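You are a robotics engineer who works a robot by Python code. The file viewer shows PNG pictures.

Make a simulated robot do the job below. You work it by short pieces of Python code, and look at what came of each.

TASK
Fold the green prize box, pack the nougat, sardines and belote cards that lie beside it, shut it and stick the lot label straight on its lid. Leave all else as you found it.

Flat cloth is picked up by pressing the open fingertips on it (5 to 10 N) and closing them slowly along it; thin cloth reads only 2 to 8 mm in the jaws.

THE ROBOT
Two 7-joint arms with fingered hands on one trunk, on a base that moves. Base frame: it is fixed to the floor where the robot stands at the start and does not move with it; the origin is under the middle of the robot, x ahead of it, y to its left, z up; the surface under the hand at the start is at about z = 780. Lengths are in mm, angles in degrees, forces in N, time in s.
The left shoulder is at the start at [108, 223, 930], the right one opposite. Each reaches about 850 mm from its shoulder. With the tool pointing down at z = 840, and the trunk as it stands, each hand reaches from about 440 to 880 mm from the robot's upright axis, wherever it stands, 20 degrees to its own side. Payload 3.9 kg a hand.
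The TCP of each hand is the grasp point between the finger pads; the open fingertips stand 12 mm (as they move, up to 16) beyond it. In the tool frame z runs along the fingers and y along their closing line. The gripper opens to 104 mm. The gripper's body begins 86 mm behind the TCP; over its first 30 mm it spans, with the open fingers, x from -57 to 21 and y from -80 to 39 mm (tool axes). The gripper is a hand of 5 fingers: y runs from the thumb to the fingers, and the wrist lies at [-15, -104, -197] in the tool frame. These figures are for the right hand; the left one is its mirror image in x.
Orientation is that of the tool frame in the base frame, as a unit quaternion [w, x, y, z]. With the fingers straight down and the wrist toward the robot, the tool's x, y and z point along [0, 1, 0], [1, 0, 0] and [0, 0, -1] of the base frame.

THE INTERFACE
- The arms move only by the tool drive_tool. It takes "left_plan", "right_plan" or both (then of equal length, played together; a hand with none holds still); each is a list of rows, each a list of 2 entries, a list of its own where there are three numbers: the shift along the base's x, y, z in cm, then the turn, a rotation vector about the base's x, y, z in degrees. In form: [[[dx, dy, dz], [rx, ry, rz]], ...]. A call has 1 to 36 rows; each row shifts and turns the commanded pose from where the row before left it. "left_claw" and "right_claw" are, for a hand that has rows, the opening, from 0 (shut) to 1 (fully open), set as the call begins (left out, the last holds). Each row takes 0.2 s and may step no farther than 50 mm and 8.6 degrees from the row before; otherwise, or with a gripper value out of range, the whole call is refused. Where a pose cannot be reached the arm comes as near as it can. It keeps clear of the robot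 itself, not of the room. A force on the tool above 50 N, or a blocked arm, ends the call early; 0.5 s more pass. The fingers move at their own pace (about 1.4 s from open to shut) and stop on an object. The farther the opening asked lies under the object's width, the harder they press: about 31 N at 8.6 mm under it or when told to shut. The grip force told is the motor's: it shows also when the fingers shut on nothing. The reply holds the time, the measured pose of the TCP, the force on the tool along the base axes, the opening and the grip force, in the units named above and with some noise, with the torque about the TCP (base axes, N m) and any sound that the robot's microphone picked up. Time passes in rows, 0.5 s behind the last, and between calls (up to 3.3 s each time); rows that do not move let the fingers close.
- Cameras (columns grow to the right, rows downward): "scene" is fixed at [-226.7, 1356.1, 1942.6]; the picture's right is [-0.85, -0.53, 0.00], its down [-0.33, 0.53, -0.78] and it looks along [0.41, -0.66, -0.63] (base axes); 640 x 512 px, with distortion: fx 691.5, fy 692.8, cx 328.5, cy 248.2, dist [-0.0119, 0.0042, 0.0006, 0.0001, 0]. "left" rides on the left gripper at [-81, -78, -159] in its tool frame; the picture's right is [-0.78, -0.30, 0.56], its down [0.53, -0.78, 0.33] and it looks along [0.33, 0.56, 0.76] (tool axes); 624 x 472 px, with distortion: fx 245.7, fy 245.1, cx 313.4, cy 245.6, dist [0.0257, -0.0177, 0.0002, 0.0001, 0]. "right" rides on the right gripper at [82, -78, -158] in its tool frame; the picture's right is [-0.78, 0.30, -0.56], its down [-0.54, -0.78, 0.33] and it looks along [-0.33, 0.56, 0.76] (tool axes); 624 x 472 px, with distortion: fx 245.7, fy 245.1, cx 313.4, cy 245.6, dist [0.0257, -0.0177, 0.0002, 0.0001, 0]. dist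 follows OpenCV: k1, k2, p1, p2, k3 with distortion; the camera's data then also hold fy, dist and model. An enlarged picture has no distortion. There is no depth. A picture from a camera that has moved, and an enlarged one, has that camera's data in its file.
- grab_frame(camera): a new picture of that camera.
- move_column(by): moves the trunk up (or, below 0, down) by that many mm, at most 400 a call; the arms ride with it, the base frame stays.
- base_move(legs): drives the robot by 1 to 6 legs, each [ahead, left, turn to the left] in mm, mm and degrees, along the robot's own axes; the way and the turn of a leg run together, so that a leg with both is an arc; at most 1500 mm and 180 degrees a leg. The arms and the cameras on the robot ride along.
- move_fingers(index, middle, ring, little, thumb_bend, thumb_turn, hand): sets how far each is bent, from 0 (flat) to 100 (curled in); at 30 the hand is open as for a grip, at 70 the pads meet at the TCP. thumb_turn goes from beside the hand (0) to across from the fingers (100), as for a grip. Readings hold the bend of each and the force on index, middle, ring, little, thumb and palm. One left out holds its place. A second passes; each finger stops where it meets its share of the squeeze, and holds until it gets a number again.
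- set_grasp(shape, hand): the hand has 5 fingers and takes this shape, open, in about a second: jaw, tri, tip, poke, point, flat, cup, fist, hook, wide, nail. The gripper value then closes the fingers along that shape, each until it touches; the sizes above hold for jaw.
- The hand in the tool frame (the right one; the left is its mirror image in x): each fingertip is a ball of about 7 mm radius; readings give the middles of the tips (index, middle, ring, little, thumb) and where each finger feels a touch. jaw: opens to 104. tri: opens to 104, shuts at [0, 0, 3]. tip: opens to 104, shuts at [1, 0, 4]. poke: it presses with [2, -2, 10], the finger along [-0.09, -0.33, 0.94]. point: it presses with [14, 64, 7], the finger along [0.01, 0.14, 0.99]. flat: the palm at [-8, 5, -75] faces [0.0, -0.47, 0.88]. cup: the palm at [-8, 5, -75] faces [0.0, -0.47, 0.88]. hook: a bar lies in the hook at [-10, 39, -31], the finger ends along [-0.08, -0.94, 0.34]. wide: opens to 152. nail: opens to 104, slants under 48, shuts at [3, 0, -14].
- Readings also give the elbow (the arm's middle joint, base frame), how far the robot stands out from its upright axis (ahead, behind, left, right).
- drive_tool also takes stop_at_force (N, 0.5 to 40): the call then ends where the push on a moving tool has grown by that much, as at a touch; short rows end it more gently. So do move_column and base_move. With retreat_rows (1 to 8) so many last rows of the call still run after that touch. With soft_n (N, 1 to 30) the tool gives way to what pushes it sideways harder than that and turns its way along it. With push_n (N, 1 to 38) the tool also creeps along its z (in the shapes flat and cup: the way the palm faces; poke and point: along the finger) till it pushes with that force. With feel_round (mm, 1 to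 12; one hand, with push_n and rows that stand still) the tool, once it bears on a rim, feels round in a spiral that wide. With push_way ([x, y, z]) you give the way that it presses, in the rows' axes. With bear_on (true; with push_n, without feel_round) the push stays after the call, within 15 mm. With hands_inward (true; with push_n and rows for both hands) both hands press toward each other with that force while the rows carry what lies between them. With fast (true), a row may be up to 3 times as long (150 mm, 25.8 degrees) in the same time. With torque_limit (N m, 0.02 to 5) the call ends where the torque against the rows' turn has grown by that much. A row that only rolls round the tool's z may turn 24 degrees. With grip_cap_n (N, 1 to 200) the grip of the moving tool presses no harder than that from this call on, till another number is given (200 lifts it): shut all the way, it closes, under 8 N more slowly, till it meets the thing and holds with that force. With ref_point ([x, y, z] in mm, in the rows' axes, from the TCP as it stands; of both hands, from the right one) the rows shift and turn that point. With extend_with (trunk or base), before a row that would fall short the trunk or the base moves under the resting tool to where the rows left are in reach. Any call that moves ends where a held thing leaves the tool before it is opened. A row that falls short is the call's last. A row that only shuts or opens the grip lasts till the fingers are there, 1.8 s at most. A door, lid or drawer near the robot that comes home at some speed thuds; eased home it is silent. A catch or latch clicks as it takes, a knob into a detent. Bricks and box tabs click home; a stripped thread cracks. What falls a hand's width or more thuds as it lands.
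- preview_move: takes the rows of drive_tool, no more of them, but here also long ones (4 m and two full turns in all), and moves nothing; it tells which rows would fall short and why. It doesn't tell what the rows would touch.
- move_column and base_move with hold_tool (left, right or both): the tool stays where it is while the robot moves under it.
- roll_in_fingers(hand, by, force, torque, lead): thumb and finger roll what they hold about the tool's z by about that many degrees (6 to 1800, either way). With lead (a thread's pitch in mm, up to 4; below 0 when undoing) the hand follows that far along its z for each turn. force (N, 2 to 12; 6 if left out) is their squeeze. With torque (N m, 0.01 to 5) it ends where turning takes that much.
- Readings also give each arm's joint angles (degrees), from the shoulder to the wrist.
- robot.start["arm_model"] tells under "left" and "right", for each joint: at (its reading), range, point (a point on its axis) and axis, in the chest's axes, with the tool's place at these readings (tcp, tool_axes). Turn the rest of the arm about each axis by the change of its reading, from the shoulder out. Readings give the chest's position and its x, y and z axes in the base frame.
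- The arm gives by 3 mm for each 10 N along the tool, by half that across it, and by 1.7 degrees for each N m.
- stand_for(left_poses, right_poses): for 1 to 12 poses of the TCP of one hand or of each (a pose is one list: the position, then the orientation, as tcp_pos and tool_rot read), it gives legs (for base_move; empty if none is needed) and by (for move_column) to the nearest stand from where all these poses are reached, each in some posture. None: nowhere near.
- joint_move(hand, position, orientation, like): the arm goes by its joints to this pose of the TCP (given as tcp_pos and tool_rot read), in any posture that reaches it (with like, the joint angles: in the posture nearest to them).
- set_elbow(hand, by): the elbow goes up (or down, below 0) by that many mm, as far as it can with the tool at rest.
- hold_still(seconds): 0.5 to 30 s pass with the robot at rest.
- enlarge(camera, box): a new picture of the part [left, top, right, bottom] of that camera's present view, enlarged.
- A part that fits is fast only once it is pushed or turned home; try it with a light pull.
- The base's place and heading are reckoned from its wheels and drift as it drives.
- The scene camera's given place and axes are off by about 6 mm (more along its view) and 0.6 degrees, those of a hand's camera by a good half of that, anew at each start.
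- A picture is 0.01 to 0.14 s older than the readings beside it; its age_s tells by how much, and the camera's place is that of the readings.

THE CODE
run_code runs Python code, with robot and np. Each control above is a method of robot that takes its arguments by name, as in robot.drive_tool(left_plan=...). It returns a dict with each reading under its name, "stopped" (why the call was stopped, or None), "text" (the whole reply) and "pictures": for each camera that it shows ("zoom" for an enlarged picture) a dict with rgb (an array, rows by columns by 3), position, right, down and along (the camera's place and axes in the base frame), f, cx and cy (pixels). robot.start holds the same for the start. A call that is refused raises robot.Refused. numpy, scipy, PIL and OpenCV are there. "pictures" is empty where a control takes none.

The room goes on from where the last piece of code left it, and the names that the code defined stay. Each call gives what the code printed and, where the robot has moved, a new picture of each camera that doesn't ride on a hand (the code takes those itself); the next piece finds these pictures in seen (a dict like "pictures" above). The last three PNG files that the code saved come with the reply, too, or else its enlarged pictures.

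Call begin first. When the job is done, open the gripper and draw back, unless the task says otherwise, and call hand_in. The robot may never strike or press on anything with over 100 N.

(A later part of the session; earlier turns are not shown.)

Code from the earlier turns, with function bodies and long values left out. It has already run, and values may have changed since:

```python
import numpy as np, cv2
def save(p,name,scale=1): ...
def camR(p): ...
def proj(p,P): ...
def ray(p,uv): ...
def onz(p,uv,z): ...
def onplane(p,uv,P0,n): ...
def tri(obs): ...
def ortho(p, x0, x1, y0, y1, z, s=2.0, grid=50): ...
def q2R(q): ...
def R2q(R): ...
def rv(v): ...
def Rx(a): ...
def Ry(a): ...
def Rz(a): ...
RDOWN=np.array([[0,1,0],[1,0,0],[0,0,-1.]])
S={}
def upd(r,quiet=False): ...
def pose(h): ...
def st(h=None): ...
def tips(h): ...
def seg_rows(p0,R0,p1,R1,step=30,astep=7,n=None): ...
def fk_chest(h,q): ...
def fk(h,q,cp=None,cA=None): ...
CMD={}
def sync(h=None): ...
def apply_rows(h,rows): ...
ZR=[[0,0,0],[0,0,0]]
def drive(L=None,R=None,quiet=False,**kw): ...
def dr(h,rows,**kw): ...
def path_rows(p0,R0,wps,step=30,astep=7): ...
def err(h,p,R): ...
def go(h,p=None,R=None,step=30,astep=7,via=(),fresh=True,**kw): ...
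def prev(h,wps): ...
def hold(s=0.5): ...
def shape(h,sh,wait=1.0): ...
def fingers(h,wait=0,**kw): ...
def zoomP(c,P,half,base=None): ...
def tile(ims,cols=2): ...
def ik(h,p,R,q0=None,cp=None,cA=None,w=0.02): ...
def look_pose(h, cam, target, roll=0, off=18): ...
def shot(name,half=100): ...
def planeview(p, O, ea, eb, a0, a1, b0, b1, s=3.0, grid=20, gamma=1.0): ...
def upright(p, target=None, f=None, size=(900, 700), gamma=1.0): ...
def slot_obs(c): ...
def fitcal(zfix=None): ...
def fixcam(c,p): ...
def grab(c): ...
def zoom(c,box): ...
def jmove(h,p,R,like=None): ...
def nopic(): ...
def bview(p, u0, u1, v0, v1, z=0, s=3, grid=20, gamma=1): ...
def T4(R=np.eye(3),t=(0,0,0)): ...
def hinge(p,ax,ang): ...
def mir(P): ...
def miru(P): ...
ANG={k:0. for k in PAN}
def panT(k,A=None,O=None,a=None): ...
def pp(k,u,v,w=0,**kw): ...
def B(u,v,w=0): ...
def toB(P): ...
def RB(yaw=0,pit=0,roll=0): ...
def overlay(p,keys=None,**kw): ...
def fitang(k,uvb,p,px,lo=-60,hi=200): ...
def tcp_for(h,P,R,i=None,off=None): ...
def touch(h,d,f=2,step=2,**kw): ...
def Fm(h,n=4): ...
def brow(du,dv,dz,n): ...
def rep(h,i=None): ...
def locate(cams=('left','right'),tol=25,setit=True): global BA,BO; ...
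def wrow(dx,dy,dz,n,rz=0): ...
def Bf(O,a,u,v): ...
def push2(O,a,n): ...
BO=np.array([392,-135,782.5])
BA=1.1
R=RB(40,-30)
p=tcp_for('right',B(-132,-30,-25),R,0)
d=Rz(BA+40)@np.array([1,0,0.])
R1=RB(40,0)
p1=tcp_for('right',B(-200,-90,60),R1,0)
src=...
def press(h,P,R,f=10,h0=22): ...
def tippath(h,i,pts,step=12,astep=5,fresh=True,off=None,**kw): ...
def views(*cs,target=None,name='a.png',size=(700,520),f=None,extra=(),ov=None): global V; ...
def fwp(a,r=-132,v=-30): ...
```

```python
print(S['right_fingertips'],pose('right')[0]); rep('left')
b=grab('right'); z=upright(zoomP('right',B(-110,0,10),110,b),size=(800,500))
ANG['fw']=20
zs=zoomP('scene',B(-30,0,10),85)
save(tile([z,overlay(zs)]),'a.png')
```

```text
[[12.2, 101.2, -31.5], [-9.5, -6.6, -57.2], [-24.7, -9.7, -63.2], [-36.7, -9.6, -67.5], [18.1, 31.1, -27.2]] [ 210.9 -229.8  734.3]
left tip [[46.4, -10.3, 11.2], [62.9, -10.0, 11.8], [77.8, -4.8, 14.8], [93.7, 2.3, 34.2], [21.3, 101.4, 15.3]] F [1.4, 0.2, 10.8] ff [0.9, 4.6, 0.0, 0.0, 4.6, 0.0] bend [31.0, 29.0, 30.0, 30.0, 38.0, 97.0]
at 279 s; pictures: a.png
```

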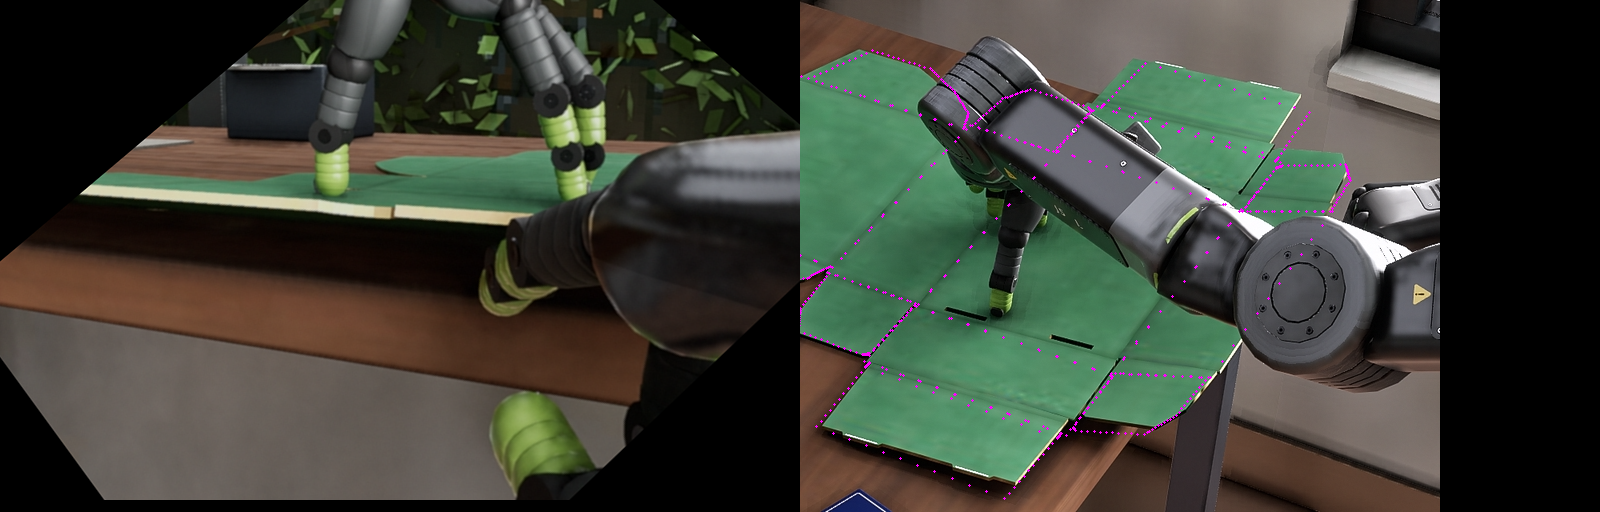

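```python
b=grab('right'); z=zoomP('right',tips('right')[0],55,b); im=z['rgb'].copy()
for t in tips('right'):
    uv=proj(z,t)
    if np.isfinite(uv).all(): cv2.circle(im,tuple(int(x) for x in uv),6,(255,0,0),2)
sync('right'); dr('right',wrow(0,0,-40,5)); print(S['right_fingertips'],S['right_finger forces']); rep('left')
z2=zoomP('right',tips('right')[0],55); im2=z2['rgb'].copy()
for t in tips('right'):
    uv=proj(z2,t)
    if np.isfinite(uv).all(): cv2.circle(im2,tuple(int(x) for x in uv),6,(255,0,0),2)
save(tile([im,im2]),'a.png')
```

```text
[[13.2, 94.9, -23.6], [-9.5, -6.6, -57.2], [-24.7, -9.7, -63.2], [-36.7, -9.6, -67.5], [18.1, 31.1, -27.2]] [0.1, 0.0, 0.1, 0.0, 0.0, 0.0]
left tip [[46.3, -12.3, 9.0], [63.7, -8.2, 8.0], [78.0, -5.2, 11.6], [93.8, 2.3, 30.9], [22.3, 102.4, 8.9]] F [1.7, 0.7, 8.4] ff [0.0, 8.9, 0.0, 0.1, 0.0, 0.0] bend [31.0, 30.0, 30.0, 30.0, 34.0, 97.0]
at 283 s; pictures: scene, a.png
```

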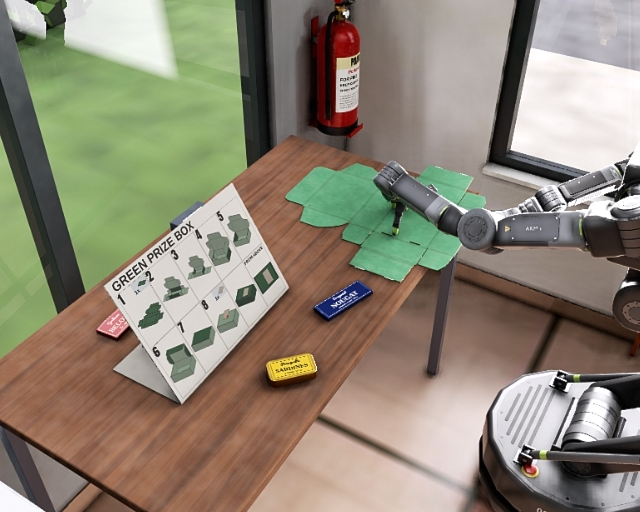

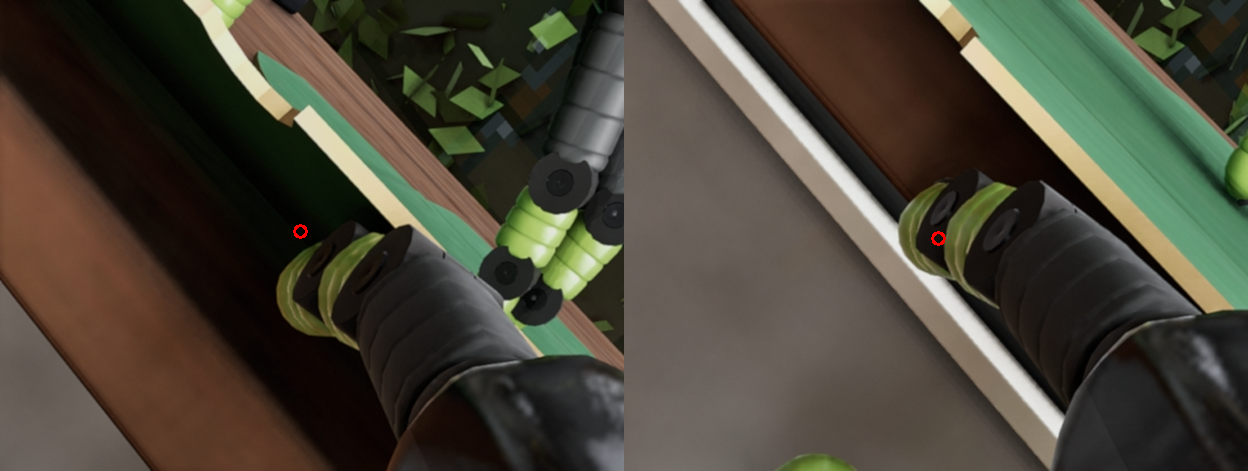

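```python
sync('left'); dr('left',wrow(0,0,25,2)); locate(('left',))
press('left',B(-12,45,0),RB(-85,-1),15)
OFI=np.array([11.1,96.6,-24.2])
for aa in ([0,10],[20],[30],[40]):
    tippath('right',0,[fwp(a) for a in aa],step=5,off=OFI); r=dr('right',[ZR]*3); print(aa,S['right_finger forces'][0],r['right_mean force'],S.get('right_touch')[0],toB(tips('left'))[[0,1,4],2].round(1),S['left_finger forces'])
ANG['fw']=40
views('left','right',target=B(-90,0,20),ov=['base','fw','eFL','eFR'])
```

```text
box [ 397.3 -140.2] 3.07 [('l', 1), ('l', 2), ('l', 3)] res 0.2
left tip [[-12.2, -16.1, 9.1], [5.7, -15.4, 8.2], [20.3, -15.0, 11.7], [37.3, -10.1, 30.9], [-14.8, 102.7, 6.8]] F [-3.1, 2.5, 13.5] ff [0.0, 9.4, 0.0, 0.0, 5.4, 0.0] bend [31.0, 30.0, 30.0, 30.0, 37.0, 97.0]
[0, 10] 3.0 [-0.6, 0.33, -2.93] [7.3, 100.8, -35.7] [8.9 7.6 6.8] [0.0, 8.3, 0.0, 0.0, 5.8, 0.0]
[20] 3.7 [-1.61, 0.23, -2.99] [7.2, 89.4, -42.5] [9.5 8.2 7.5] [0.0, 7.8, 0.0, 0.1, 7.0, 0.0]
[30] 2.2 [-2.07, 0.4, -3.3] [11.2, 87.1, -37.6] [9.3 7.6 6.4] [0.0, 6.0, 0.1, 0.0, 8.7, 0.0]
[40] 3.4 [-1.93, 0.09, -3.27] [10.5, 87.5, -39.8] [9.2 7.3 8. ] [0.1, 6.2, 0.1, 0.0, 7.9, 0.1]
at 304 s; pictures: scene, a.png
```

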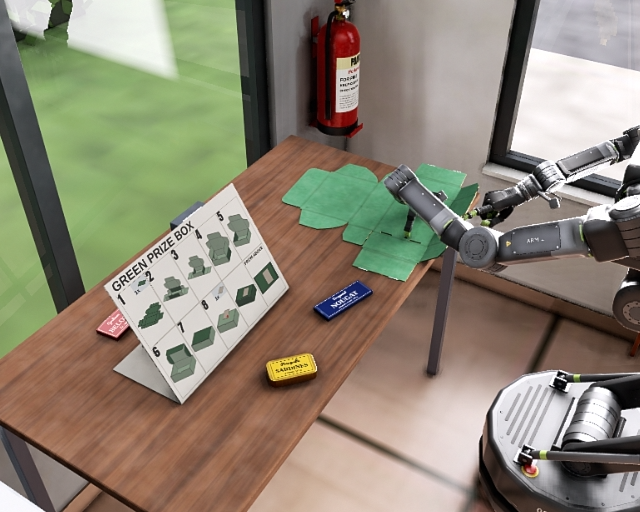

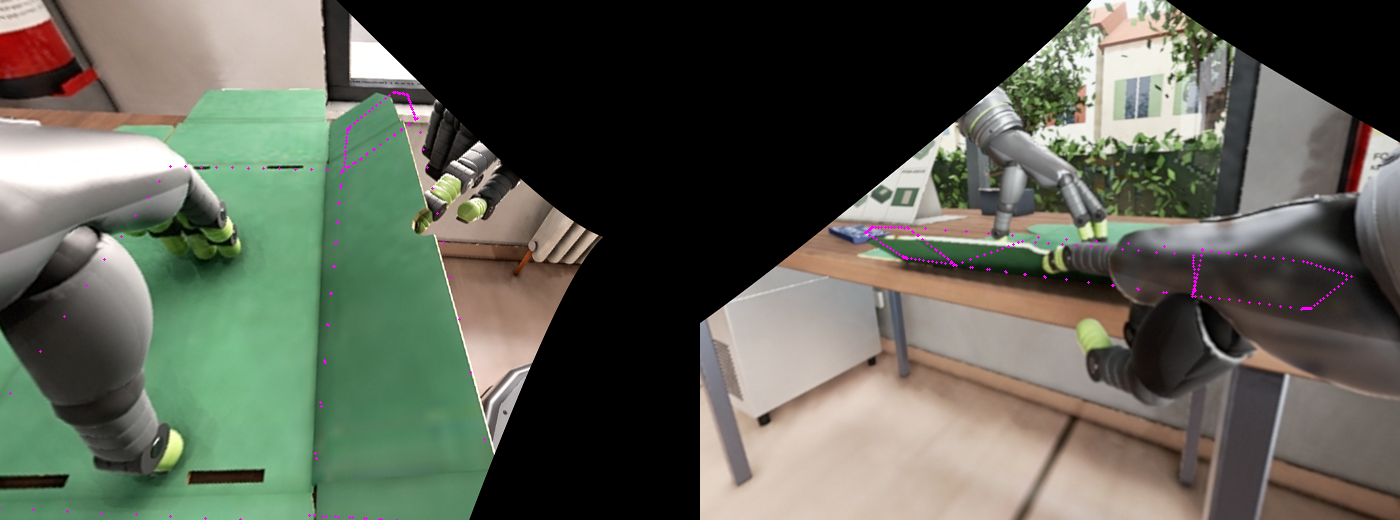

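```python
src = r'''
def edgefit(var,edges,pics,lo=-20,hi=170,step=0.5):
    # angle at which the model's edges lie on the strongest picture gradients
    A=np.arange(lo,hi,step); sc=np.zeros(len(A))
    for p in pics:
        g=cv2.GaussianBlur(np.asarray(p['rgb']).astype(np.float32),(0,0),1.2)
        gx=cv2.Sobel(g,cv2.CV_32F,1,0); gy=cv2.Sobel(g,cv2.CV_32F,0,1); H,W=g.shape[:2]
        for j,a in enumerate(A):
            AA=dict(ANG); AA[var]=a
            for k,p0,p1 in edges:
                T=panT(k,AA); L=np.linspace(list(p0)+[-1,1],list(p1)+[-1,1],30)@T.T; uv=proj(p,L[:,:3])
                t=np.gradient(uv,axis=0); n=np.c_[-t[:,1],t[:,0]]; n/=np.linalg.norm(n,axis=1)[:,None]+1e-9
                ok=np.isfinite(uv).all(1)&np.isfinite(n).all(1); uv=uv[ok]; n=n[ok]
                ok=(uv[:,0]>1)&(uv[:,0]<W-2)&(uv[:,1]>1)&(uv[:,1]<H-2); uv=np.round(uv[ok]).astype(int); n=n[ok]
                if len(uv): sc[j]+=np.sqrt(np.abs(gx[uv[:,1],uv[:,0]]*n[:,:1]+gy[uv[:,1],uv[:,0]]*n[:,1:]).sum(1)).sum()
    i=sc.argmax(); return float(A[i]),round(float(sc[i]/np.median(sc)),2)
'''
open('/workdir/h10.py','w').write(src); exec(src)
sync('right'); dr('right',brow(-35,0,-25,4)); hold(1.0); locate(('left',))
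EFW=[('fw',(-155.5,-118),(-155.5,-12)),('fw',(-155.5,12),(-155.5,118)),('eFR',(-138,-192),(-85,-192)),('eFR',(-81,-188),(-81,-125)),('eFR',(-154,-118),(-151,-167))]
b=grab('left'); a=edgefit('fw',EFW,[b],0,60); print(a); ANG['fw']=a[0]
views('left','scene',target=B(-90,0,20),ov=['base','fw','eFL','eFR'])
```

```text
box [ 406.4 -144.7] 6.48 [('l', 0), ('l', 1), ('l', 3)] res 0.6
(20.5, 1.38)
at 311 s; pictures: scene, a.png
```

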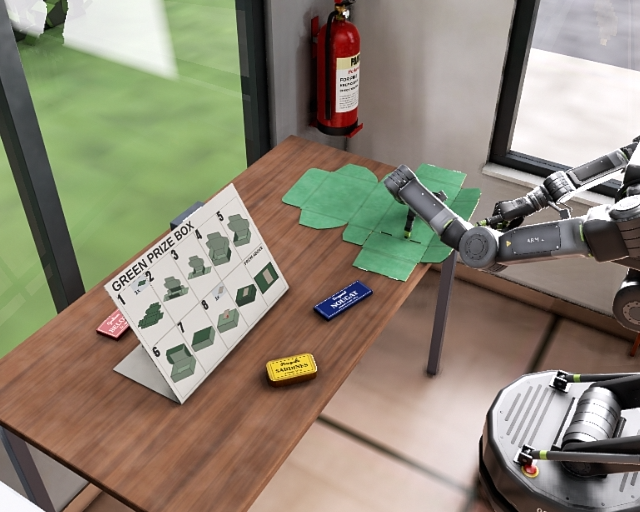

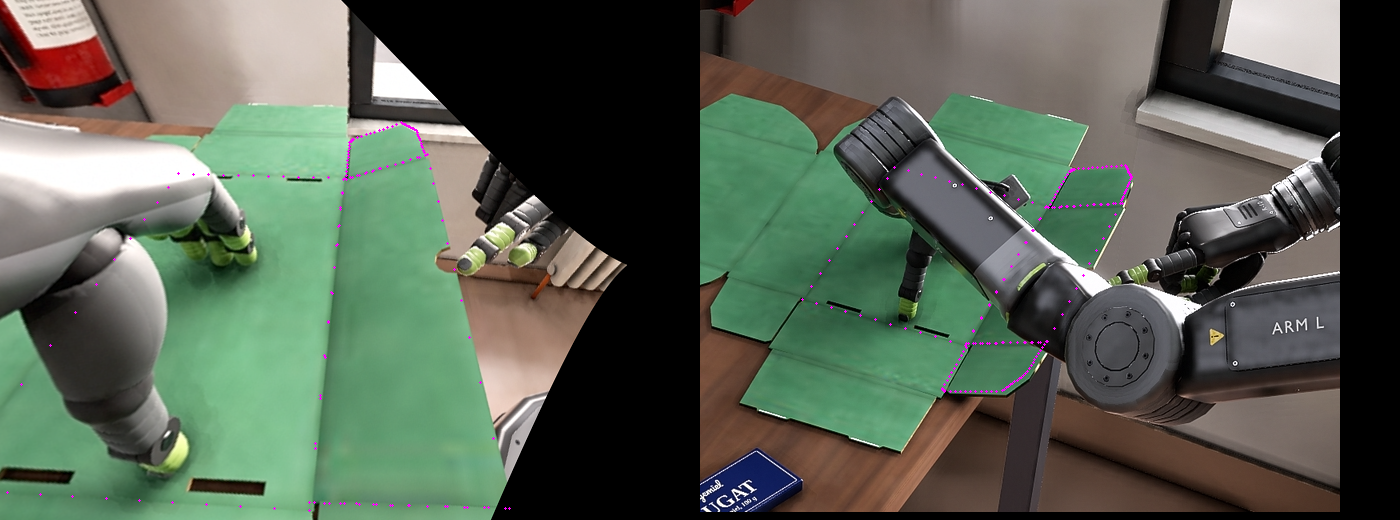

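```python
sync('left'); dr('left',wrow(0,0,25,2))
press('left',B(2,15,0),RB(-80,-0.7),16); locate(('left',))
def fwp(a,r=-134,v=15): return pp('fw',r,v,-9.5,fw=a), RB(30,np.interp(a,[0,30,90,135],[-30,-30,-10,5]))
P0,R0=fwp(8)
tippath('right',0,[(P0+Rz(BA)@np.array([-45,-20,-3]),R0),(P0,R0)],step=15,off=OFI); rep('right',0)
tippath('right',0,[fwp(a) for a in range(18,109,10)],step=12,off=OFI); rep('right',0); rep('left')
locate(('left',)); b=grab('left'); a=edgefit('fw',EFW,[b,grab('right')],70,130); print(a); ANG['fw']=a[0]
im1=overlay(upright(b,B(-70,0,20),size=(700,520)),['base','fw','eFL','eFR'])
sync('right'); dr('right',brow(-45,0,5,4)); hold(1.0); locate(('left',))
a=edgefit('fw',EFW,[grab('left'),grab('right')],50,120); print(a); ANG['fw']=a[0]
views('left','right',target=B(-70,0,20),ov=['base','fw','eFL','eFR'],extra=[im1])
```

```text
left tip [[6.6, -45.7, 9.6], [23.7, -42.6, 8.2], [38.8, -41.5, 12.2], [55.2, -35.1, 31.5], [-7.6, 71.0, 7.8]] F [-1.8, 2.9, 16.2] ff [0.0, 11.8, 0.0, 0.0, 4.9, 0.0] bend [31.0, 31.0, 30.0, 30.0, 32.0, 97.0]
locate: too few [('left', 3, array([ 377.78265513, -264.15324485]))]
  err right (array([-3. ,  0.4, -0.2]), array([ 0.1,  0.2, -0.1]))
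right tip [-137.1, 15.1, -2.4] F [0.2, 0.8, 0.1] ff [0.0, 0.0, 0.1, 0.1, 0.1, 0.1] bend [0.0, 100.0, 100.0, 100.0, 99.0, 87.0]
right tip [-76.8, 20.2, 52.2] F [-2.2, 0.3, 1.6] ff [3.2, 0.0, 0.0, 0.0, 0.1, 0.0] bend [4.0, 100.0, 100.0, 100.0, 99.0, 87.0]
left tip [[7.9, -46.8, 8.2], [25.2, -47.5, 7.2], [40.2, -42.8, 10.9], [56.6, -36.6, 30.2], [-5.7, 71.0, 7.0]] F [3.2, 0.8, 15.3] ff [0.0, 9.4, 0.0, 0.0, 6.6, 0.0] bend [31.0, 28.0, 30.0, 30.0, 35.0, 98.0]
locate: too few []
(111.0, 1.57)
box [ 410.3 -145. ] 6.6 [('l', 1), ('l', 3)] res 0.3
(75.5, 2.42)
at 332 s; pictures: scene
```

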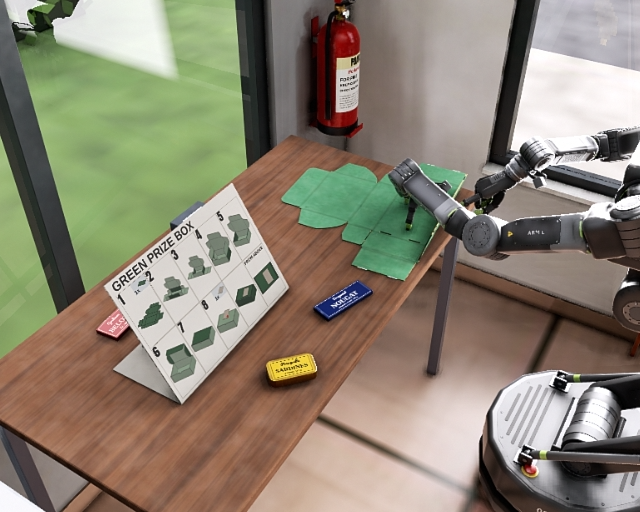

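View /workdir/runs/start0/a.png

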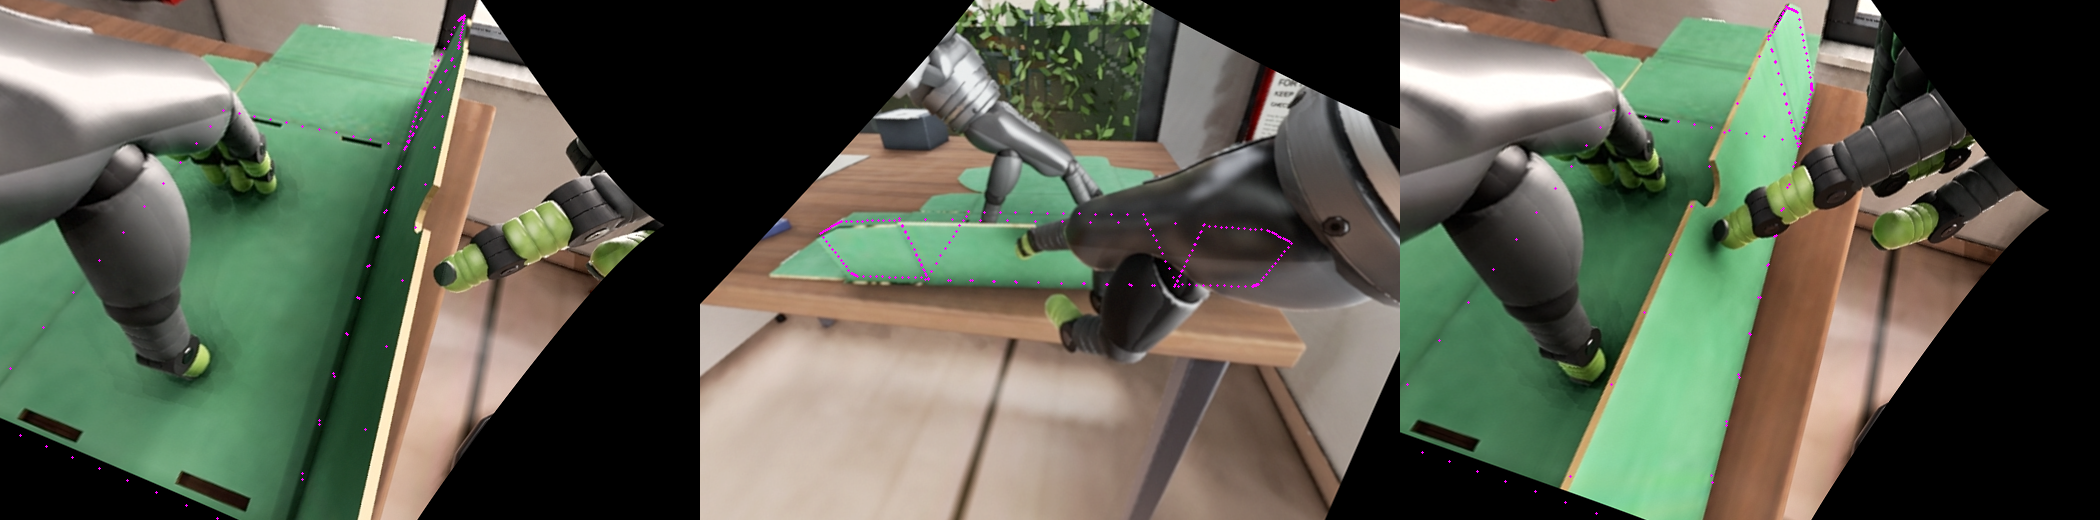

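```python
sync('left'); dr('left',wrow(0,0,25,2)); locate(('left',))
a=edgefit('fw',EFW,[grab('left')],50,120); print('rest',a)
press('left',B(25,15,0),RB(-80,-0.7),14)
tippath('right',0,[fwp(a,r=-138) for a in list(range(70,121,10))+[126]],step=12,off=OFI); hold(1.5); rep('right',0)
b=grab('left'); a=edgefit('fw',EFW,[b],90,140); print(a); ANG['fw']=a[0]
im1=overlay(upright(b,B(-70,0,20),size=(660,520)),['base','fw','eFL','eFR'])
tippath('right',0,[fwp(a,r=-138) for a in (110,90,70,60)],step=15,off=OFI); hold(1.0); locate(('left',))
a=edgefit('fw',EFW,[grab('left'),grab('right')],50,120); print(a); ANG['fw']=a[0]
views('left',target=B(-70,0,20),ov=['base','fw','eFL','eFR'],extra=[im1])
```

```text
box [ 409.1 -145.8] 6.53 [('l', 0), ('l', 1), ('l', 3)] res 0.1
rest (75.5, 3.42)
left tip [[29.6, -44.4, 10.5], [45.1, -41.8, 9.1], [61.8, -40.1, 13.1], [78.2, -33.7, 32.3], [15.3, 72.5, 7.8]] F [-3.1, 4.4, 14.1] ff [0.0, 12.2, 0.0, 0.0, 2.2, 0.0] bend [31.0, 31.0, 30.0, 30.0, 34.0, 97.0]
  err right (array([-3.1,  1.5,  1.3]), array([0.2, 0. , 0.5]))
right tip [-46.9, 22.5, 63.5] F [-1.3, -0.9, 2.5] ff [2.7, 0.1, 0.1, 0.0, 0.0, 0.0] bend [0.0, 100.0, 100.0, 100.0, 99.0, 87.0]
(119.5, 1.82)
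box [ 409.2 -147.2] 6.45 [('l', 2), ('l', 3)] res 0.1
(91.0, 2.31)
at 350 s; pictures: scene, a.png
```

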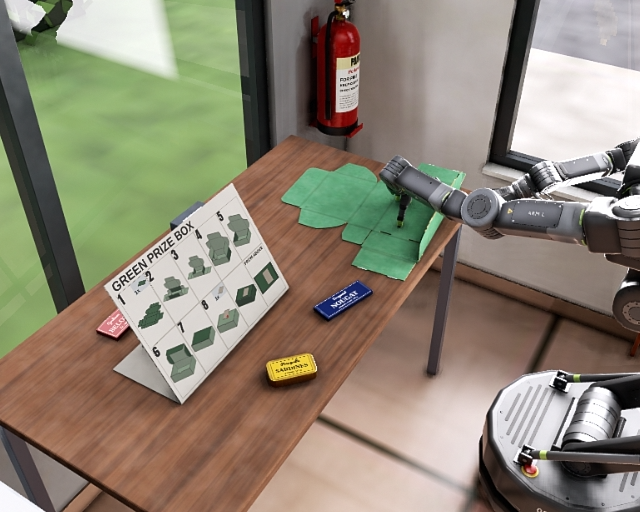

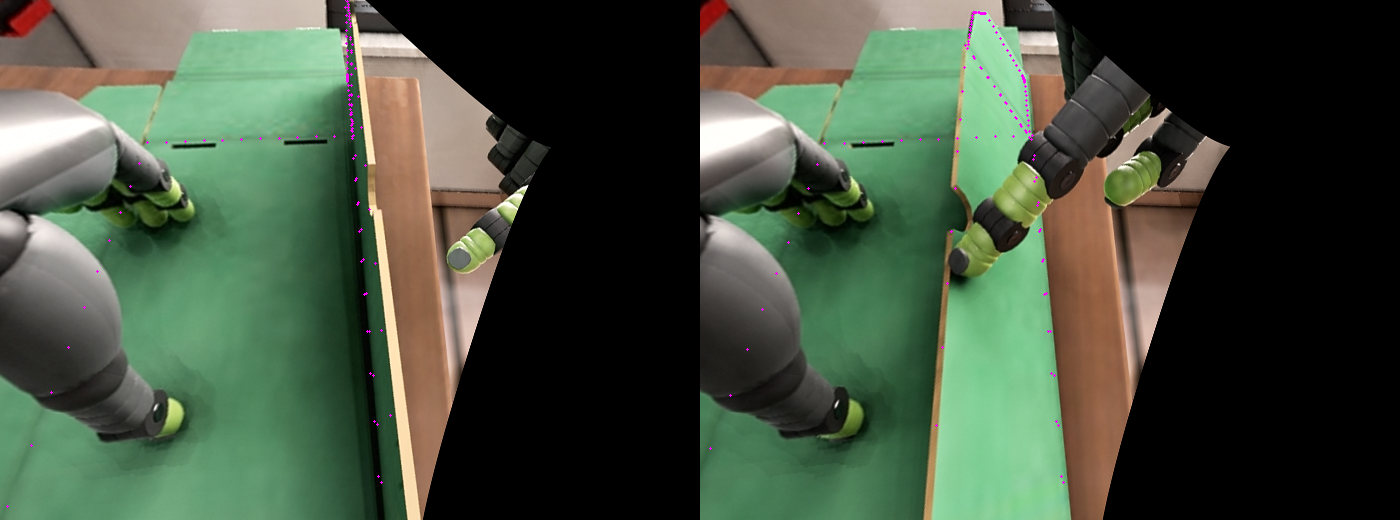

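```python
src = r'''
def chest_at(bx,by,z,hd=0):
    x=np.interp(z,[870,942.7,1030,1115,1147,1180,1280],[110,70.6,30,-0.5,-13,-18.8,-20]); pit=np.interp(z,[870,942.7,1030,1115,1147,1180,1280],[28,20.4,12,5.4,3.6,2.1,0])
    return np.array([bx,by,0])+Rz(hd)@np.array([x,0,z]), Rz(hd)@Ry(pit)
def Rside(h,phi,psi,a=None):
    a=BA if a is None else a
    s=1 if h=='right' else -1
    y=np.array([np.sin(np.radians(phi)),0,-np.cos(np.radians(phi))]); z=np.array([0,s,0.]); c,sn=np.cos(np.radians(psi)),np.sin(np.radians(psi))
    y,z=c*y+sn*z,c*z-sn*y
    return Rz(a)@np.c_[np.cross(y,z),y,z]
def ikrep(h,wps,stand=None,q0=None,lab=None):
    cp,cA=(None,None) if stand is None else chest_at(*stand)
    q=np.array(S[h+'_joint angles'] if q0 is None else q0,float)
    for k,(p,R) in enumerate(wps):
        q,e1,e2=ik(h,np.asarray(p,float),R,q,cp,cA); pts=fk(h,q,cp,cA)[2]
        print(' ',h[0],lab[k] if lab else k,q.round().astype(int).tolist(),'err',round(e1),round(e2),'elb',pts[3].round().astype(int).tolist(),'wr',pts[5].round().astype(int).tolist())
    return q
'''
open('/workdir/h11.py','w').write(src); exec(src)
BO0,BA0=BO.copy(),BA
BO=np.array([405,-268,782.5]); BA=0
OFM=np.array([-11,59,4.])
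for stand in [(-30,-200,1030),(-60,-200,950),(-30,-130,950)]:
  for psi in [15,30]:
    print(stand,psi)
    wps=[]
    for a in [0,45,90,122]:
        R=Rside('right',np.interp(a,[0,90,122],[5,85,100]),psi); wps.append((pp('bw',145,-103,-9.5,bw=a)-R@OFM,R))
    ikrep('right',wps,stand,[40,50,-50,80,0,-70,100],[0,45,90,122])
  ikrep('left',[(B(30,-10,13),RB(-80,0)),(B(-20,-10,13),RB(-80,0,30))],stand)
BO,BA=BO0,BA0; nopic()
```

```text
(-30, -200, 1030) 15
  r 0 [52, 23, -1, 65, 90, -103, 98] err 0 0 elb [247, -553, 807] wr [537, -608, 878]
  r 45 [39, 22, 10, 89, 90, -94, 72] err 0 0 elb [193, -547, 762] wr [459, -608, 894]
  r 90 [26, 13, 22, 101, 96, -90, 34] err 0 0 elb [133, -507, 720] wr [386, -608, 853]
  r 122 [20, 9, 27, 105, 100, -92, 17] err 0 0 elb [100, -484, 706] wr [352, -608, 820]
(-30, -200, 1030) 30
  r 0 [53, 19, 8, 52, 93, -108, 89] err 0 0 elb [255, -532, 802] wr [542, -627, 813]
  r 45 [46, 17, 14, 70, 96, -106, 62] err 0 0 elb [229, -525, 776] wr [505, -627, 849]
  r 90 [38, 14, 22, 84, 99, -106, 29] err 0 0 elb [192, -508, 745] wr [451, -627, 848]
  r 122 [32, 11, 25, 91, 101, -108, 16] err 0 0 elb [163, -496, 728] wr [416, -627, 831]
  l 0 [68, 11, -53, 98, 64, -84, -11] err 0 0 elb [313, 68, 852] wr [432, -172, 993]
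  l 1 [64, 13, -66, 125, 30, -87, -2] err 0 0 elb [296, 76, 830] wr [283, -190, 974]
(-60, -200, 950) 15
  r 0 [65, 27, -2, 73, 96, -104, 111] err 0 0 elb [266, -569, 747] wr [537, -608, 878]
  r 45 [54, 25, 9, 94, 94, -95, 85] err 0 0 elb [226, -566, 705] wr [459, -608, 894]
  r 90 [41, 17, 22, 109, 97, -90, 49] err 0 0 elb [173, -525, 654] wr [386, -608, 853]
  r 122 [34, 12, 28, 114, 101, -91, 33] err 0 0 elb [139, -499, 633] wr [352, -608, 820]
(-60, -200, 950) 30
  r 0 [62, 22, 5, 65, 101, -105, 104] err 0 0 elb [262, -549, 728] wr [542, -627, 813]
  r 45 [58, 21, 12, 79, 102, -103, 75] err 0 0 elb [248, -543, 711] wr [505, -627, 849]
  r 90 [51, 17, 20, 92, 103, -104, 43] err 0 0 elb [220, -523, 680] wr [451, -627, 848]
  r 122 [45, 14, 25, 99, 105, -105, 30] err 0 0 elb [195, -511, 660] wr [416, -627, 831]
  l 0 [85, 8, -48, 99, 70, -91, -5] err 0 0 elb [344, 55, 812] wr [432, -172, 993]
  l 1 [85, 9, -61, 126, 43, -95, 4] err 0 0 elb [342, 58, 810] wr [283, -190, 974]
(-30, -130, 950) 15
  r 0 [62, 34, 2, 72, 101, -109, 108] err 0 0 elb [270, -538, 752] wr [537, -608, 878]
  r 45 [51, 31, 17, 93, 100, -101, 83] err 0 0 elb [233, -527, 710] wr [459, -608, 894]
  r 90 [40, 20, 33, 106, 103, -100, 49] err 0 0 elb [193, -478, 659] wr [386, -608, 853]
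  r 122 [35, 15, 40, 110, 107, -102, 34] err 0 0 elb [169, -449, 638] wr [352, -608, 820]
(-30, -130, 950) 30
  r 0 [60, 29, 9, 63, 106, -112, 103] err 0 0 elb [272, -516, 734] wr [542, -627, 813]
  r 45 [56, 27, 18, 77, 107, -110, 75] err 0 0 elb [260, -507, 716] wr [505, -627, 849]
  r 90 [50, 22, 29, 90, 109, -112, 44] err 0 0 elb [239, -483, 686] wr [451, -627, 848]
  r 122 [44, 19, 34, 96, 112, -113, 31] err 0 0 elb [214, -473, 666] wr [416, -627, 831]
  l 0 [85, -2, -51, 96, 63, -92, 0] err 0 0 elb [373, 63, 811] wr [432, -172, 993]
  l 1 [87, -3, -67, 119, 37, -98, 10] err 0 0 elb [377, 55, 821] wr [283, -190, 974]
at 350 s; pictures: n.png
```

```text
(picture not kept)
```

```python
OFM=np.array([-10.6,105.9,-20.3])
for ba,stand in [(-40,(-110,-130,1100)),(-50,(-110,-130,1100)),(-50,(-150,-105,1050))]:
    BA=ba; BO=np.array([440,-352-45+155*np.sin(np.radians(-ba))+110*np.cos(np.radians(ba)),782.5])
    print(stand,ba,BO.round())
    wps=[]
    for a in [0,45,90,122]:
        R=Rside('right',a,46); wps.append((pp('bw',150,-95,-9.5,bw=a)-R@OFM,R))
    ikrep('right',wps,stand,[40,50,-50,80,0,-70,100],[0,45,90,122])
    ikrep('left',[(B(30,-60,13),RB(0,0)),(B(-78,20,55),RB(0,0))],stand)
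BO,BA=BO0,BA0; nopic()
```

```text
(-110, -130, 1100) -40 [ 440. -213.  782.]
  r 0 [26, 12, 29, 69, 99, -81, 91] err 0 0 elb [56, -432, 802] wr [314, -589, 792]
  r 45 [22, 11, 28, 84, 97, -85, 56] err 0 0 elb [34, -423, 791] wr [294, -572, 836]
  r 90 [14, 8, 27, 97, 93, -85, 17] err 0 0 elb [-9, -408, 777] wr [255, -540, 849]
  r 122 [8, 6, 25, 102, 88, -83, -15] err 0 0 elb [-42, -396, 771] wr [229, -518, 833]
  l 0 [56, -8, -51, 75, 25, -76, 16] err 0 0 elb [186, 33, 897] wr [354, -200, 993]
  l 1 [51, 11, -43, 102, 34, -89, 14] err 0 0 elb [171, 140, 876] wr [323, -69, 1035]
(-110, -130, 1100) -50 [ 440. -208.  782.]
  r 0 [14, 6, 31, 87, 99, -70, 94] err 0 0 elb [-8, -400, 776] wr [251, -556, 792]
  r 45 [11, 6, 29, 100, 95, -73, 59] err 0 0 elb [-27, -395, 772] wr [233, -536, 836]
  r 90 [3, 4, 24, 110, 89, -73, 20] err 0 0 elb [-68, -383, 769] wr [201, -497, 849]
  r 122 [-3, 2, 21, 113, 84, -69, -13] err 0 0 elb [-100, -373, 769] wr [179, -471, 833]
  l 0 [57, -4, -51, 78, 34, -75, 6] err 0 0 elb [190, 54, 897] wr [358, -179, 993]
  l 1 [54, 14, -43, 98, 45, -84, 3] err 0 0 elb [179, 159, 890] wr [350, -45, 1035]
(-150, -105, 1050) -50 [ 440. -208.  782.]
  r 0 [23, 11, 30, 88, 97, -70, 102] err 0 0 elb [-4, -402, 735] wr [251, -556, 792]
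  r 45 [20, 11, 28, 100, 95, -73, 68] err 0 0 elb [-17, -401, 731] wr [233, -536, 836]
  r 90 [14, 10, 25, 111, 89, -73, 30] err 0 0 elb [-54, -393, 723] wr [201, -497, 849]
  r 122 [7, 9, 22, 116, 84, -70, -2] err 0 0 elb [-88, -385, 720] wr [179, -471, 833]
  l 0 [70, -8, -52, 70, 39, -76, 7] err 0 0 elb [193, 55, 892] wr [358, -179, 993]
  l 1 [67, 10, -44, 91, 48, -86, 5] err 0 0 elb [190, 160, 879] wr [350, -45, 1035]
at 350 s; pictures: n.png
```

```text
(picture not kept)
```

```python
sync(); drive(L=wrow(0,0,130,5),R=wrow(-20,-40,100,5))
go('right',(280,-420,980),Rz(20)@Ry(-10)@RDOWN)
x,y,hd=S['robot x, y, heading']
r=upd(robot.base_move(legs=[[-110-x,-130-y,0]])); r=upd(robot.move_column(by=-40)); sync(); print(S['robot x, y, heading'],S['chest position'])
dr('left',[ZR]*4,claw=0.4)
go('left',B(-80,35,130),RB(0,0)); locate(); st()
a=edgefit('fw',EFW,[grab('left'),grab('right')],70,110); print(a); ANG['fw']=a[0]
views('left','right',target=B(-70,0,20),ov=['base','fw','eFL','eFR'])
```

```text
[-116.2, -129.1, 0.1] [-112.1, -131.1, 1106.4]
box [ 409.2 -145.9] 6.39 [('l', 2), ('r', 0), ('r', 2)] res 1.3
left p [327.0, -122.3, 913.5] F [-0.3, 0.4, 0.4] T [0.0, 0.01, 0.0] ff [0.0, 0.1, 0.0, 0.1, 0.0, 0.1] bend [54.0, 54.0, 53.0, 54.0, 54.0, 100.0] j [76, 15, -69, 117, 39, -115, 86] elb [231, 164, 1001]
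right p [365.4, -446.2, 941.0] F [-0.5, 0.3, 0.5] T [0.02, 0.02, 0.05] ff [0.1, 0.0, 0.1, 0.0, 0.0, 0.1] bend [0.0, 100.0, 100.0, 100.0, 99.0, 87.0] j [41, 75, -25, 120, 70, -61, 19] elb [-4, -666, 1034]
(91.0, 2.02)
at 364 s; pictures: scene, a.png
```

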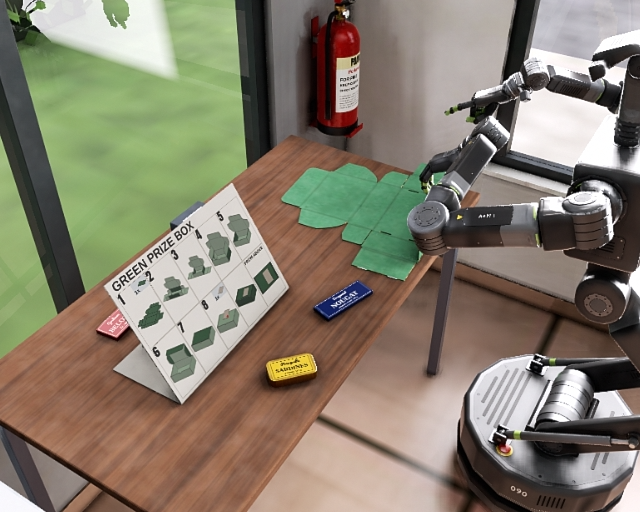

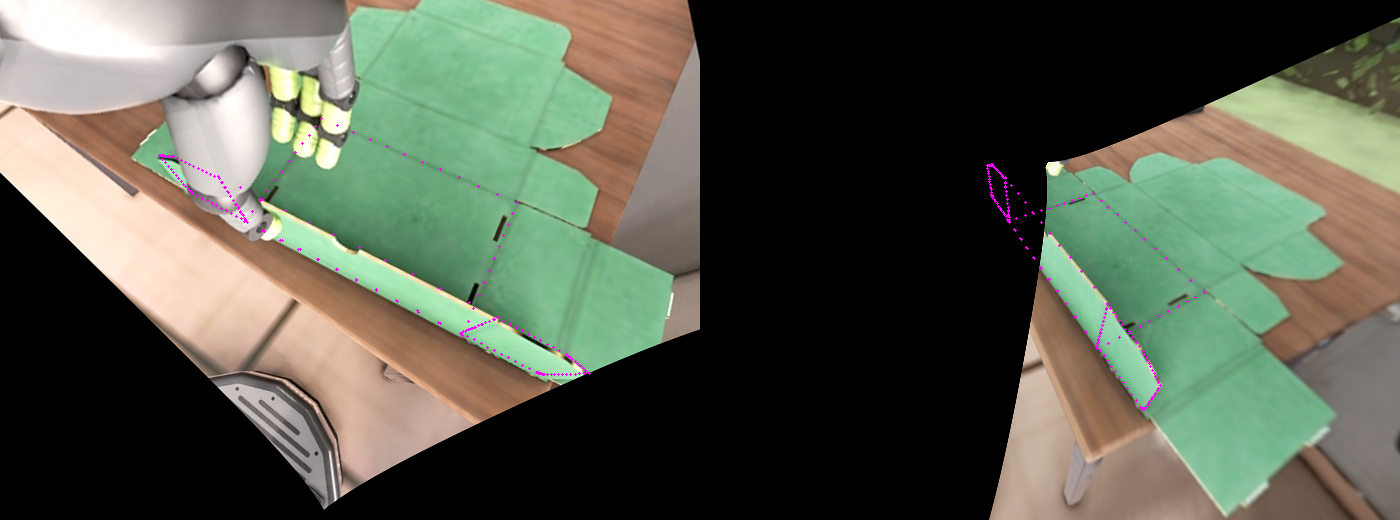

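```python
src = r'''
def carry(h,O,a,step=12,astep=3,dz=0,**kw):
    global BO,BA
    sync(h); p0,R0=CMD[h]; rel=toB(p0); a0=BA; O0=BO.copy(); O=np.array([O[0],O[1],BO[2]])
    n=max(2,int(np.ceil(np.linalg.norm(O-O0)/step)),int(np.ceil(abs(a-a0)/astep)))
    wps=[(O0+(O-O0)*t+Rz(a0+(a-a0)*t)@rel+[0,0,dz*t],Rz((a-a0)*t)@R0) for t in np.arange(1,n+1)/n]
    r=dr(h,path_rows(p0,R0,wps,45,8),**kw)
    if not r.get('stopped'): BO,BA=O,a
    return r
'''
open('/workdir/h12.py','w').write(src); exec(src)
go('left',B(-80,35,48),RB(0,0),step=20); rep('left')
r=dr('left',[ZR]*7,claw=0,grip_cap_n=15); rep('left'); print(S['left_opening'],S['left_grip_force'],S.get('left_touch'))
locate()
carry('left',(425,-175),-15); rep('left'); locate(); nopic()
```

```text
left tip [[-52.3, 28.9, 42.8], [-52.3, 46.3, 42.9], [-51.1, 62.1, 45.2], [-50.1, 78.7, 59.4], [-108.7, 33.8, 44.3]] F [0.3, 0.4, 0.4] ff [0.0, 0.0, 0.0, 0.0, 0.1, 0.1] bend [54.0, 54.0, 53.0, 54.0, 54.0, 100.0]
left tip [[-73.6, 28.2, 44.4], [-73.9, 45.6, 43.8], [-75.9, 62.2, 47.8], [-76.5, 77.7, 60.4], [-86.9, 34.6, 44.8]] F [1.0, -1.1, -0.1] ff [7.7, 4.5, 2.6, 0.3, 15.4, 0.0] bend [70.0, 70.0, 71.0, 72.0, 70.0, 100.0]
0.0 15.3 [[-7.4, 1.7, 4.0], [10.5, 0.9, 3.5], [26.9, -0.9, 1.2], [41.8, -2.3, -13.2], [-0.3, -2.4, 3.2]]
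box [ 413.5 -141. ] 10.22 [('l', 2), ('r', 0), ('r', 2)] res 1.4
left tip [[-75.6, 27.4, 43.2], [-79.6, 46.1, 44.4], [-82.9, 62.3, 48.3], [-78.4, 77.0, 60.6], [-90.7, 34.0, 44.4]] F [-0.2, -0.5, -0.2] ff [12.4, 1.8, 0.0, 0.1, 14.3, 0.0] bend [69.0, 71.0, 72.0, 72.0, 70.0, 100.0]
locate: too few [('right', 0, array([475.76911797, -40.81429305]))]
at 371 s; pictures: scene, n.png
```

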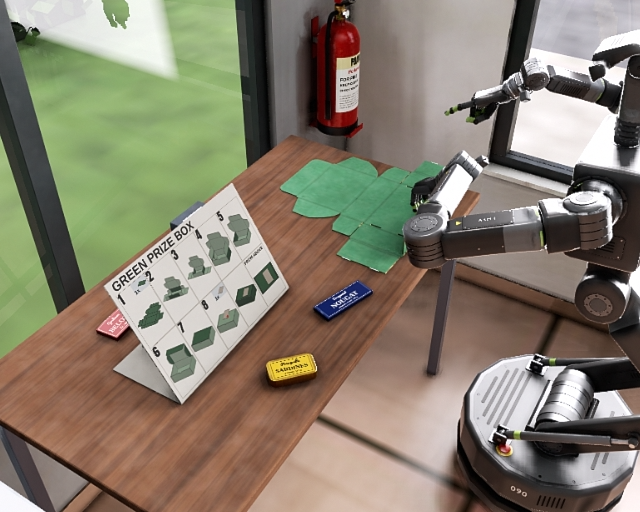

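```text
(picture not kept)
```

```python
src = r'''
def relocate_about(P,angs,cams=('left','right')):
    global BO,BA
    import io,contextlib
    O0,a0=BO.copy(),BA; rel=toB(P); rel[2]=0
    for da in angs:
        BA=a0+da; BO=np.array([P[0],P[1],O0[2]])-Rz(BA)@rel
        f=io.StringIO()
        with contextlib.redirect_stdout(f): locate(cams)
        if f.getvalue().startswith('box'): locate(cams); return True
    BO,BA=O0,a0; print('not found'); return False
'''
open('/workdir/h13.py','w').write(src); exec(src)
relocate_about(pose('left')[0],[10,18,5])
views('left','right',target=B(0,-40,20),ov=['base','fw','eFL','eFR'])
```

```text
box [ 434.7 -155.7] 0.33 [('l', 2), ('r', 0), ('r', 2)] res 1.0
at 371 s; pictures: a.png
```

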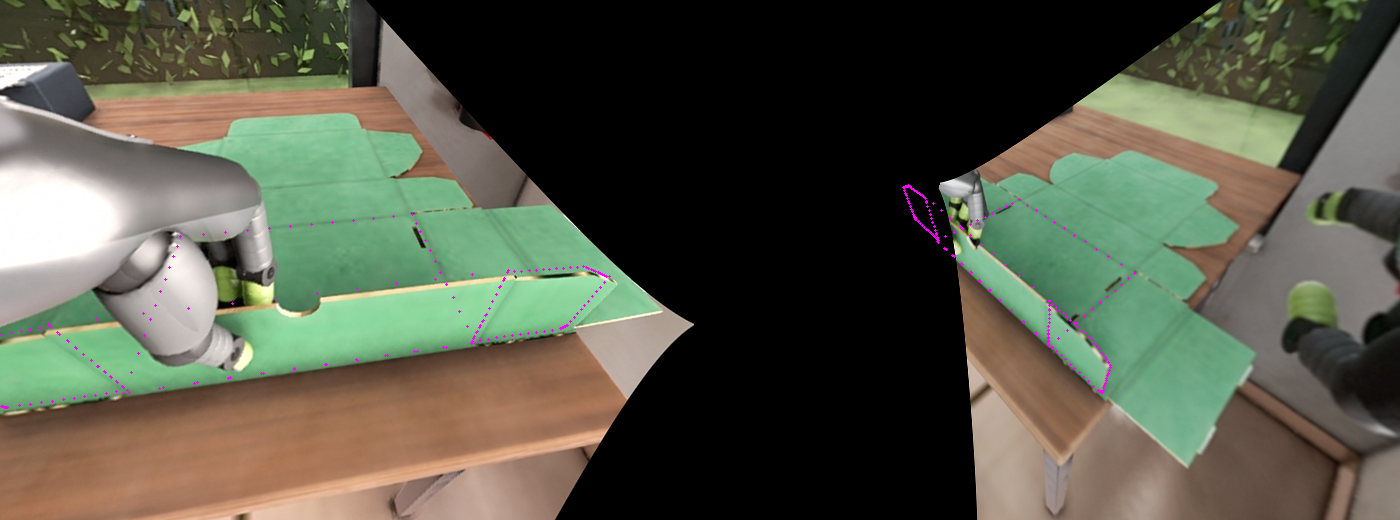

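```python
r=dr('left',[ZR]*4,claw=0,grip_cap_n=28); rep('left'); locate()
carry('left',(440,-185),-20); rep('left'); relocate_about(pose('left')[0],[0,8,16]); print('hand yaw',np.degrees(np.arctan2(pose('left')[1][1,1],pose('left')[1][0,1])))
nopic()
```

```text
left tip [[-74.8, 30.4, 43.4], [-73.3, 44.4, 44.5], [-73.1, 62.7, 48.1], [-64.8, 75.6, 60.4], [-86.8, 36.9, 44.0]] F [1.1, -0.6, -0.7] ff [15.4, 7.4, 1.7, 0.0, 24.5, 0.0] bend [70.0, 71.0, 72.0, 72.0, 71.0, 100.0]
box [ 434.9 -156.7] -0.87 [('l', 2), ('r', 0), ('r', 2)] res 1.0
left tip [[-75.8, 29.5, 43.7], [-75.9, 45.5, 44.0], [-74.9, 61.9, 48.4], [-67.0, 75.0, 60.7], [-87.2, 36.4, 45.1]] F [-0.3, 0.8, 1.5] ff [19.3, 6.2, 0.2, 0.1, 25.4, 0.0] bend [69.0, 71.0, 72.0, 72.0, 71.0, 100.0]
box [ 441.9 -179.9] -16.81 [('l', 2), ('r', 0), ('r', 2), ('r', 3)] res 2.0
hand yaw -37.53607469863185
at 374 s; pictures: scene, n.png
```

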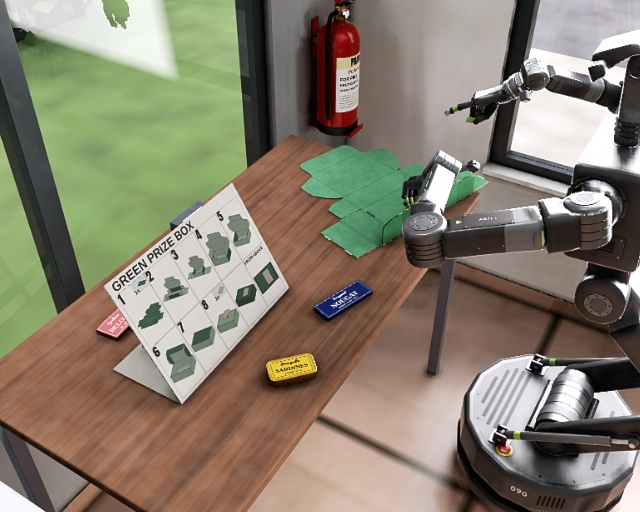

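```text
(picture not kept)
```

```python
carry('left',(440,-213),-41); rep('left'); relocate_about(pose('left')[0],[0,8])
dr('left',[ZR]*6,claw=0.35); sync('left'); dr('left',wrow(0,0,90,4)); locate()
a=edgefit('fw',EFW,[grab('left'),grab('right')],70,110); print(a); ANG['fw']=a[0]
b=grab('right'); save(tile([ortho(b,150,850,-600,100,781,1.1),upright(grab('left'),size=(770,770))]),'a.png'); st()
```

```text
left tip [[-74.7, 27.8, 43.5], [-73.3, 46.6, 44.3], [-72.0, 62.1, 49.9], [-62.6, 74.3, 60.6], [-85.2, 37.0, 45.1]] F [0.3, -0.2, -0.5] ff [21.1, 5.1, 2.1, 0.0, 28.5, 0.0] bend [69.0, 71.0, 72.0, 72.0, 72.0, 100.0]
box [ 436.9 -213.7] -43.06 [('l', 2), ('r', 0), ('r', 2), ('r', 3)] res 1.5
box [ 436.4 -213.1] -43.58 [('l', 0), ('l', 2), ('r', 0), ('r', 1), ('r', 2), ('r', 3)] res 0.8
(88.5, 2.47)
left p [402.9, -134.0, 920.2] F [0.3, -0.8, -0.5] T [-0.01, 0.02, 0.02] ff [0.1, 0.1, 0.0, 0.1, 0.1, 0.0] bend [56.0, 56.0, 56.0, 56.0, 55.0, 100.0] j [92, 28, -82, 94, 85, -60, 4] elb [223, 228, 1086]
right p [365.5, -446.2, 940.7] F [-0.3, 0.3, -0.1] T [0.03, 0.03, 0.01] ff [0.1, 0.1, 0.0, 0.0, 0.0, 0.0] bend [0.0, 100.0, 100.0, 100.0, 99.0, 87.0] j [41, 75, -25, 120, 70, -60, 19] elb [-4, -664, 1039]
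at 380 s; pictures: scene, a.png
```

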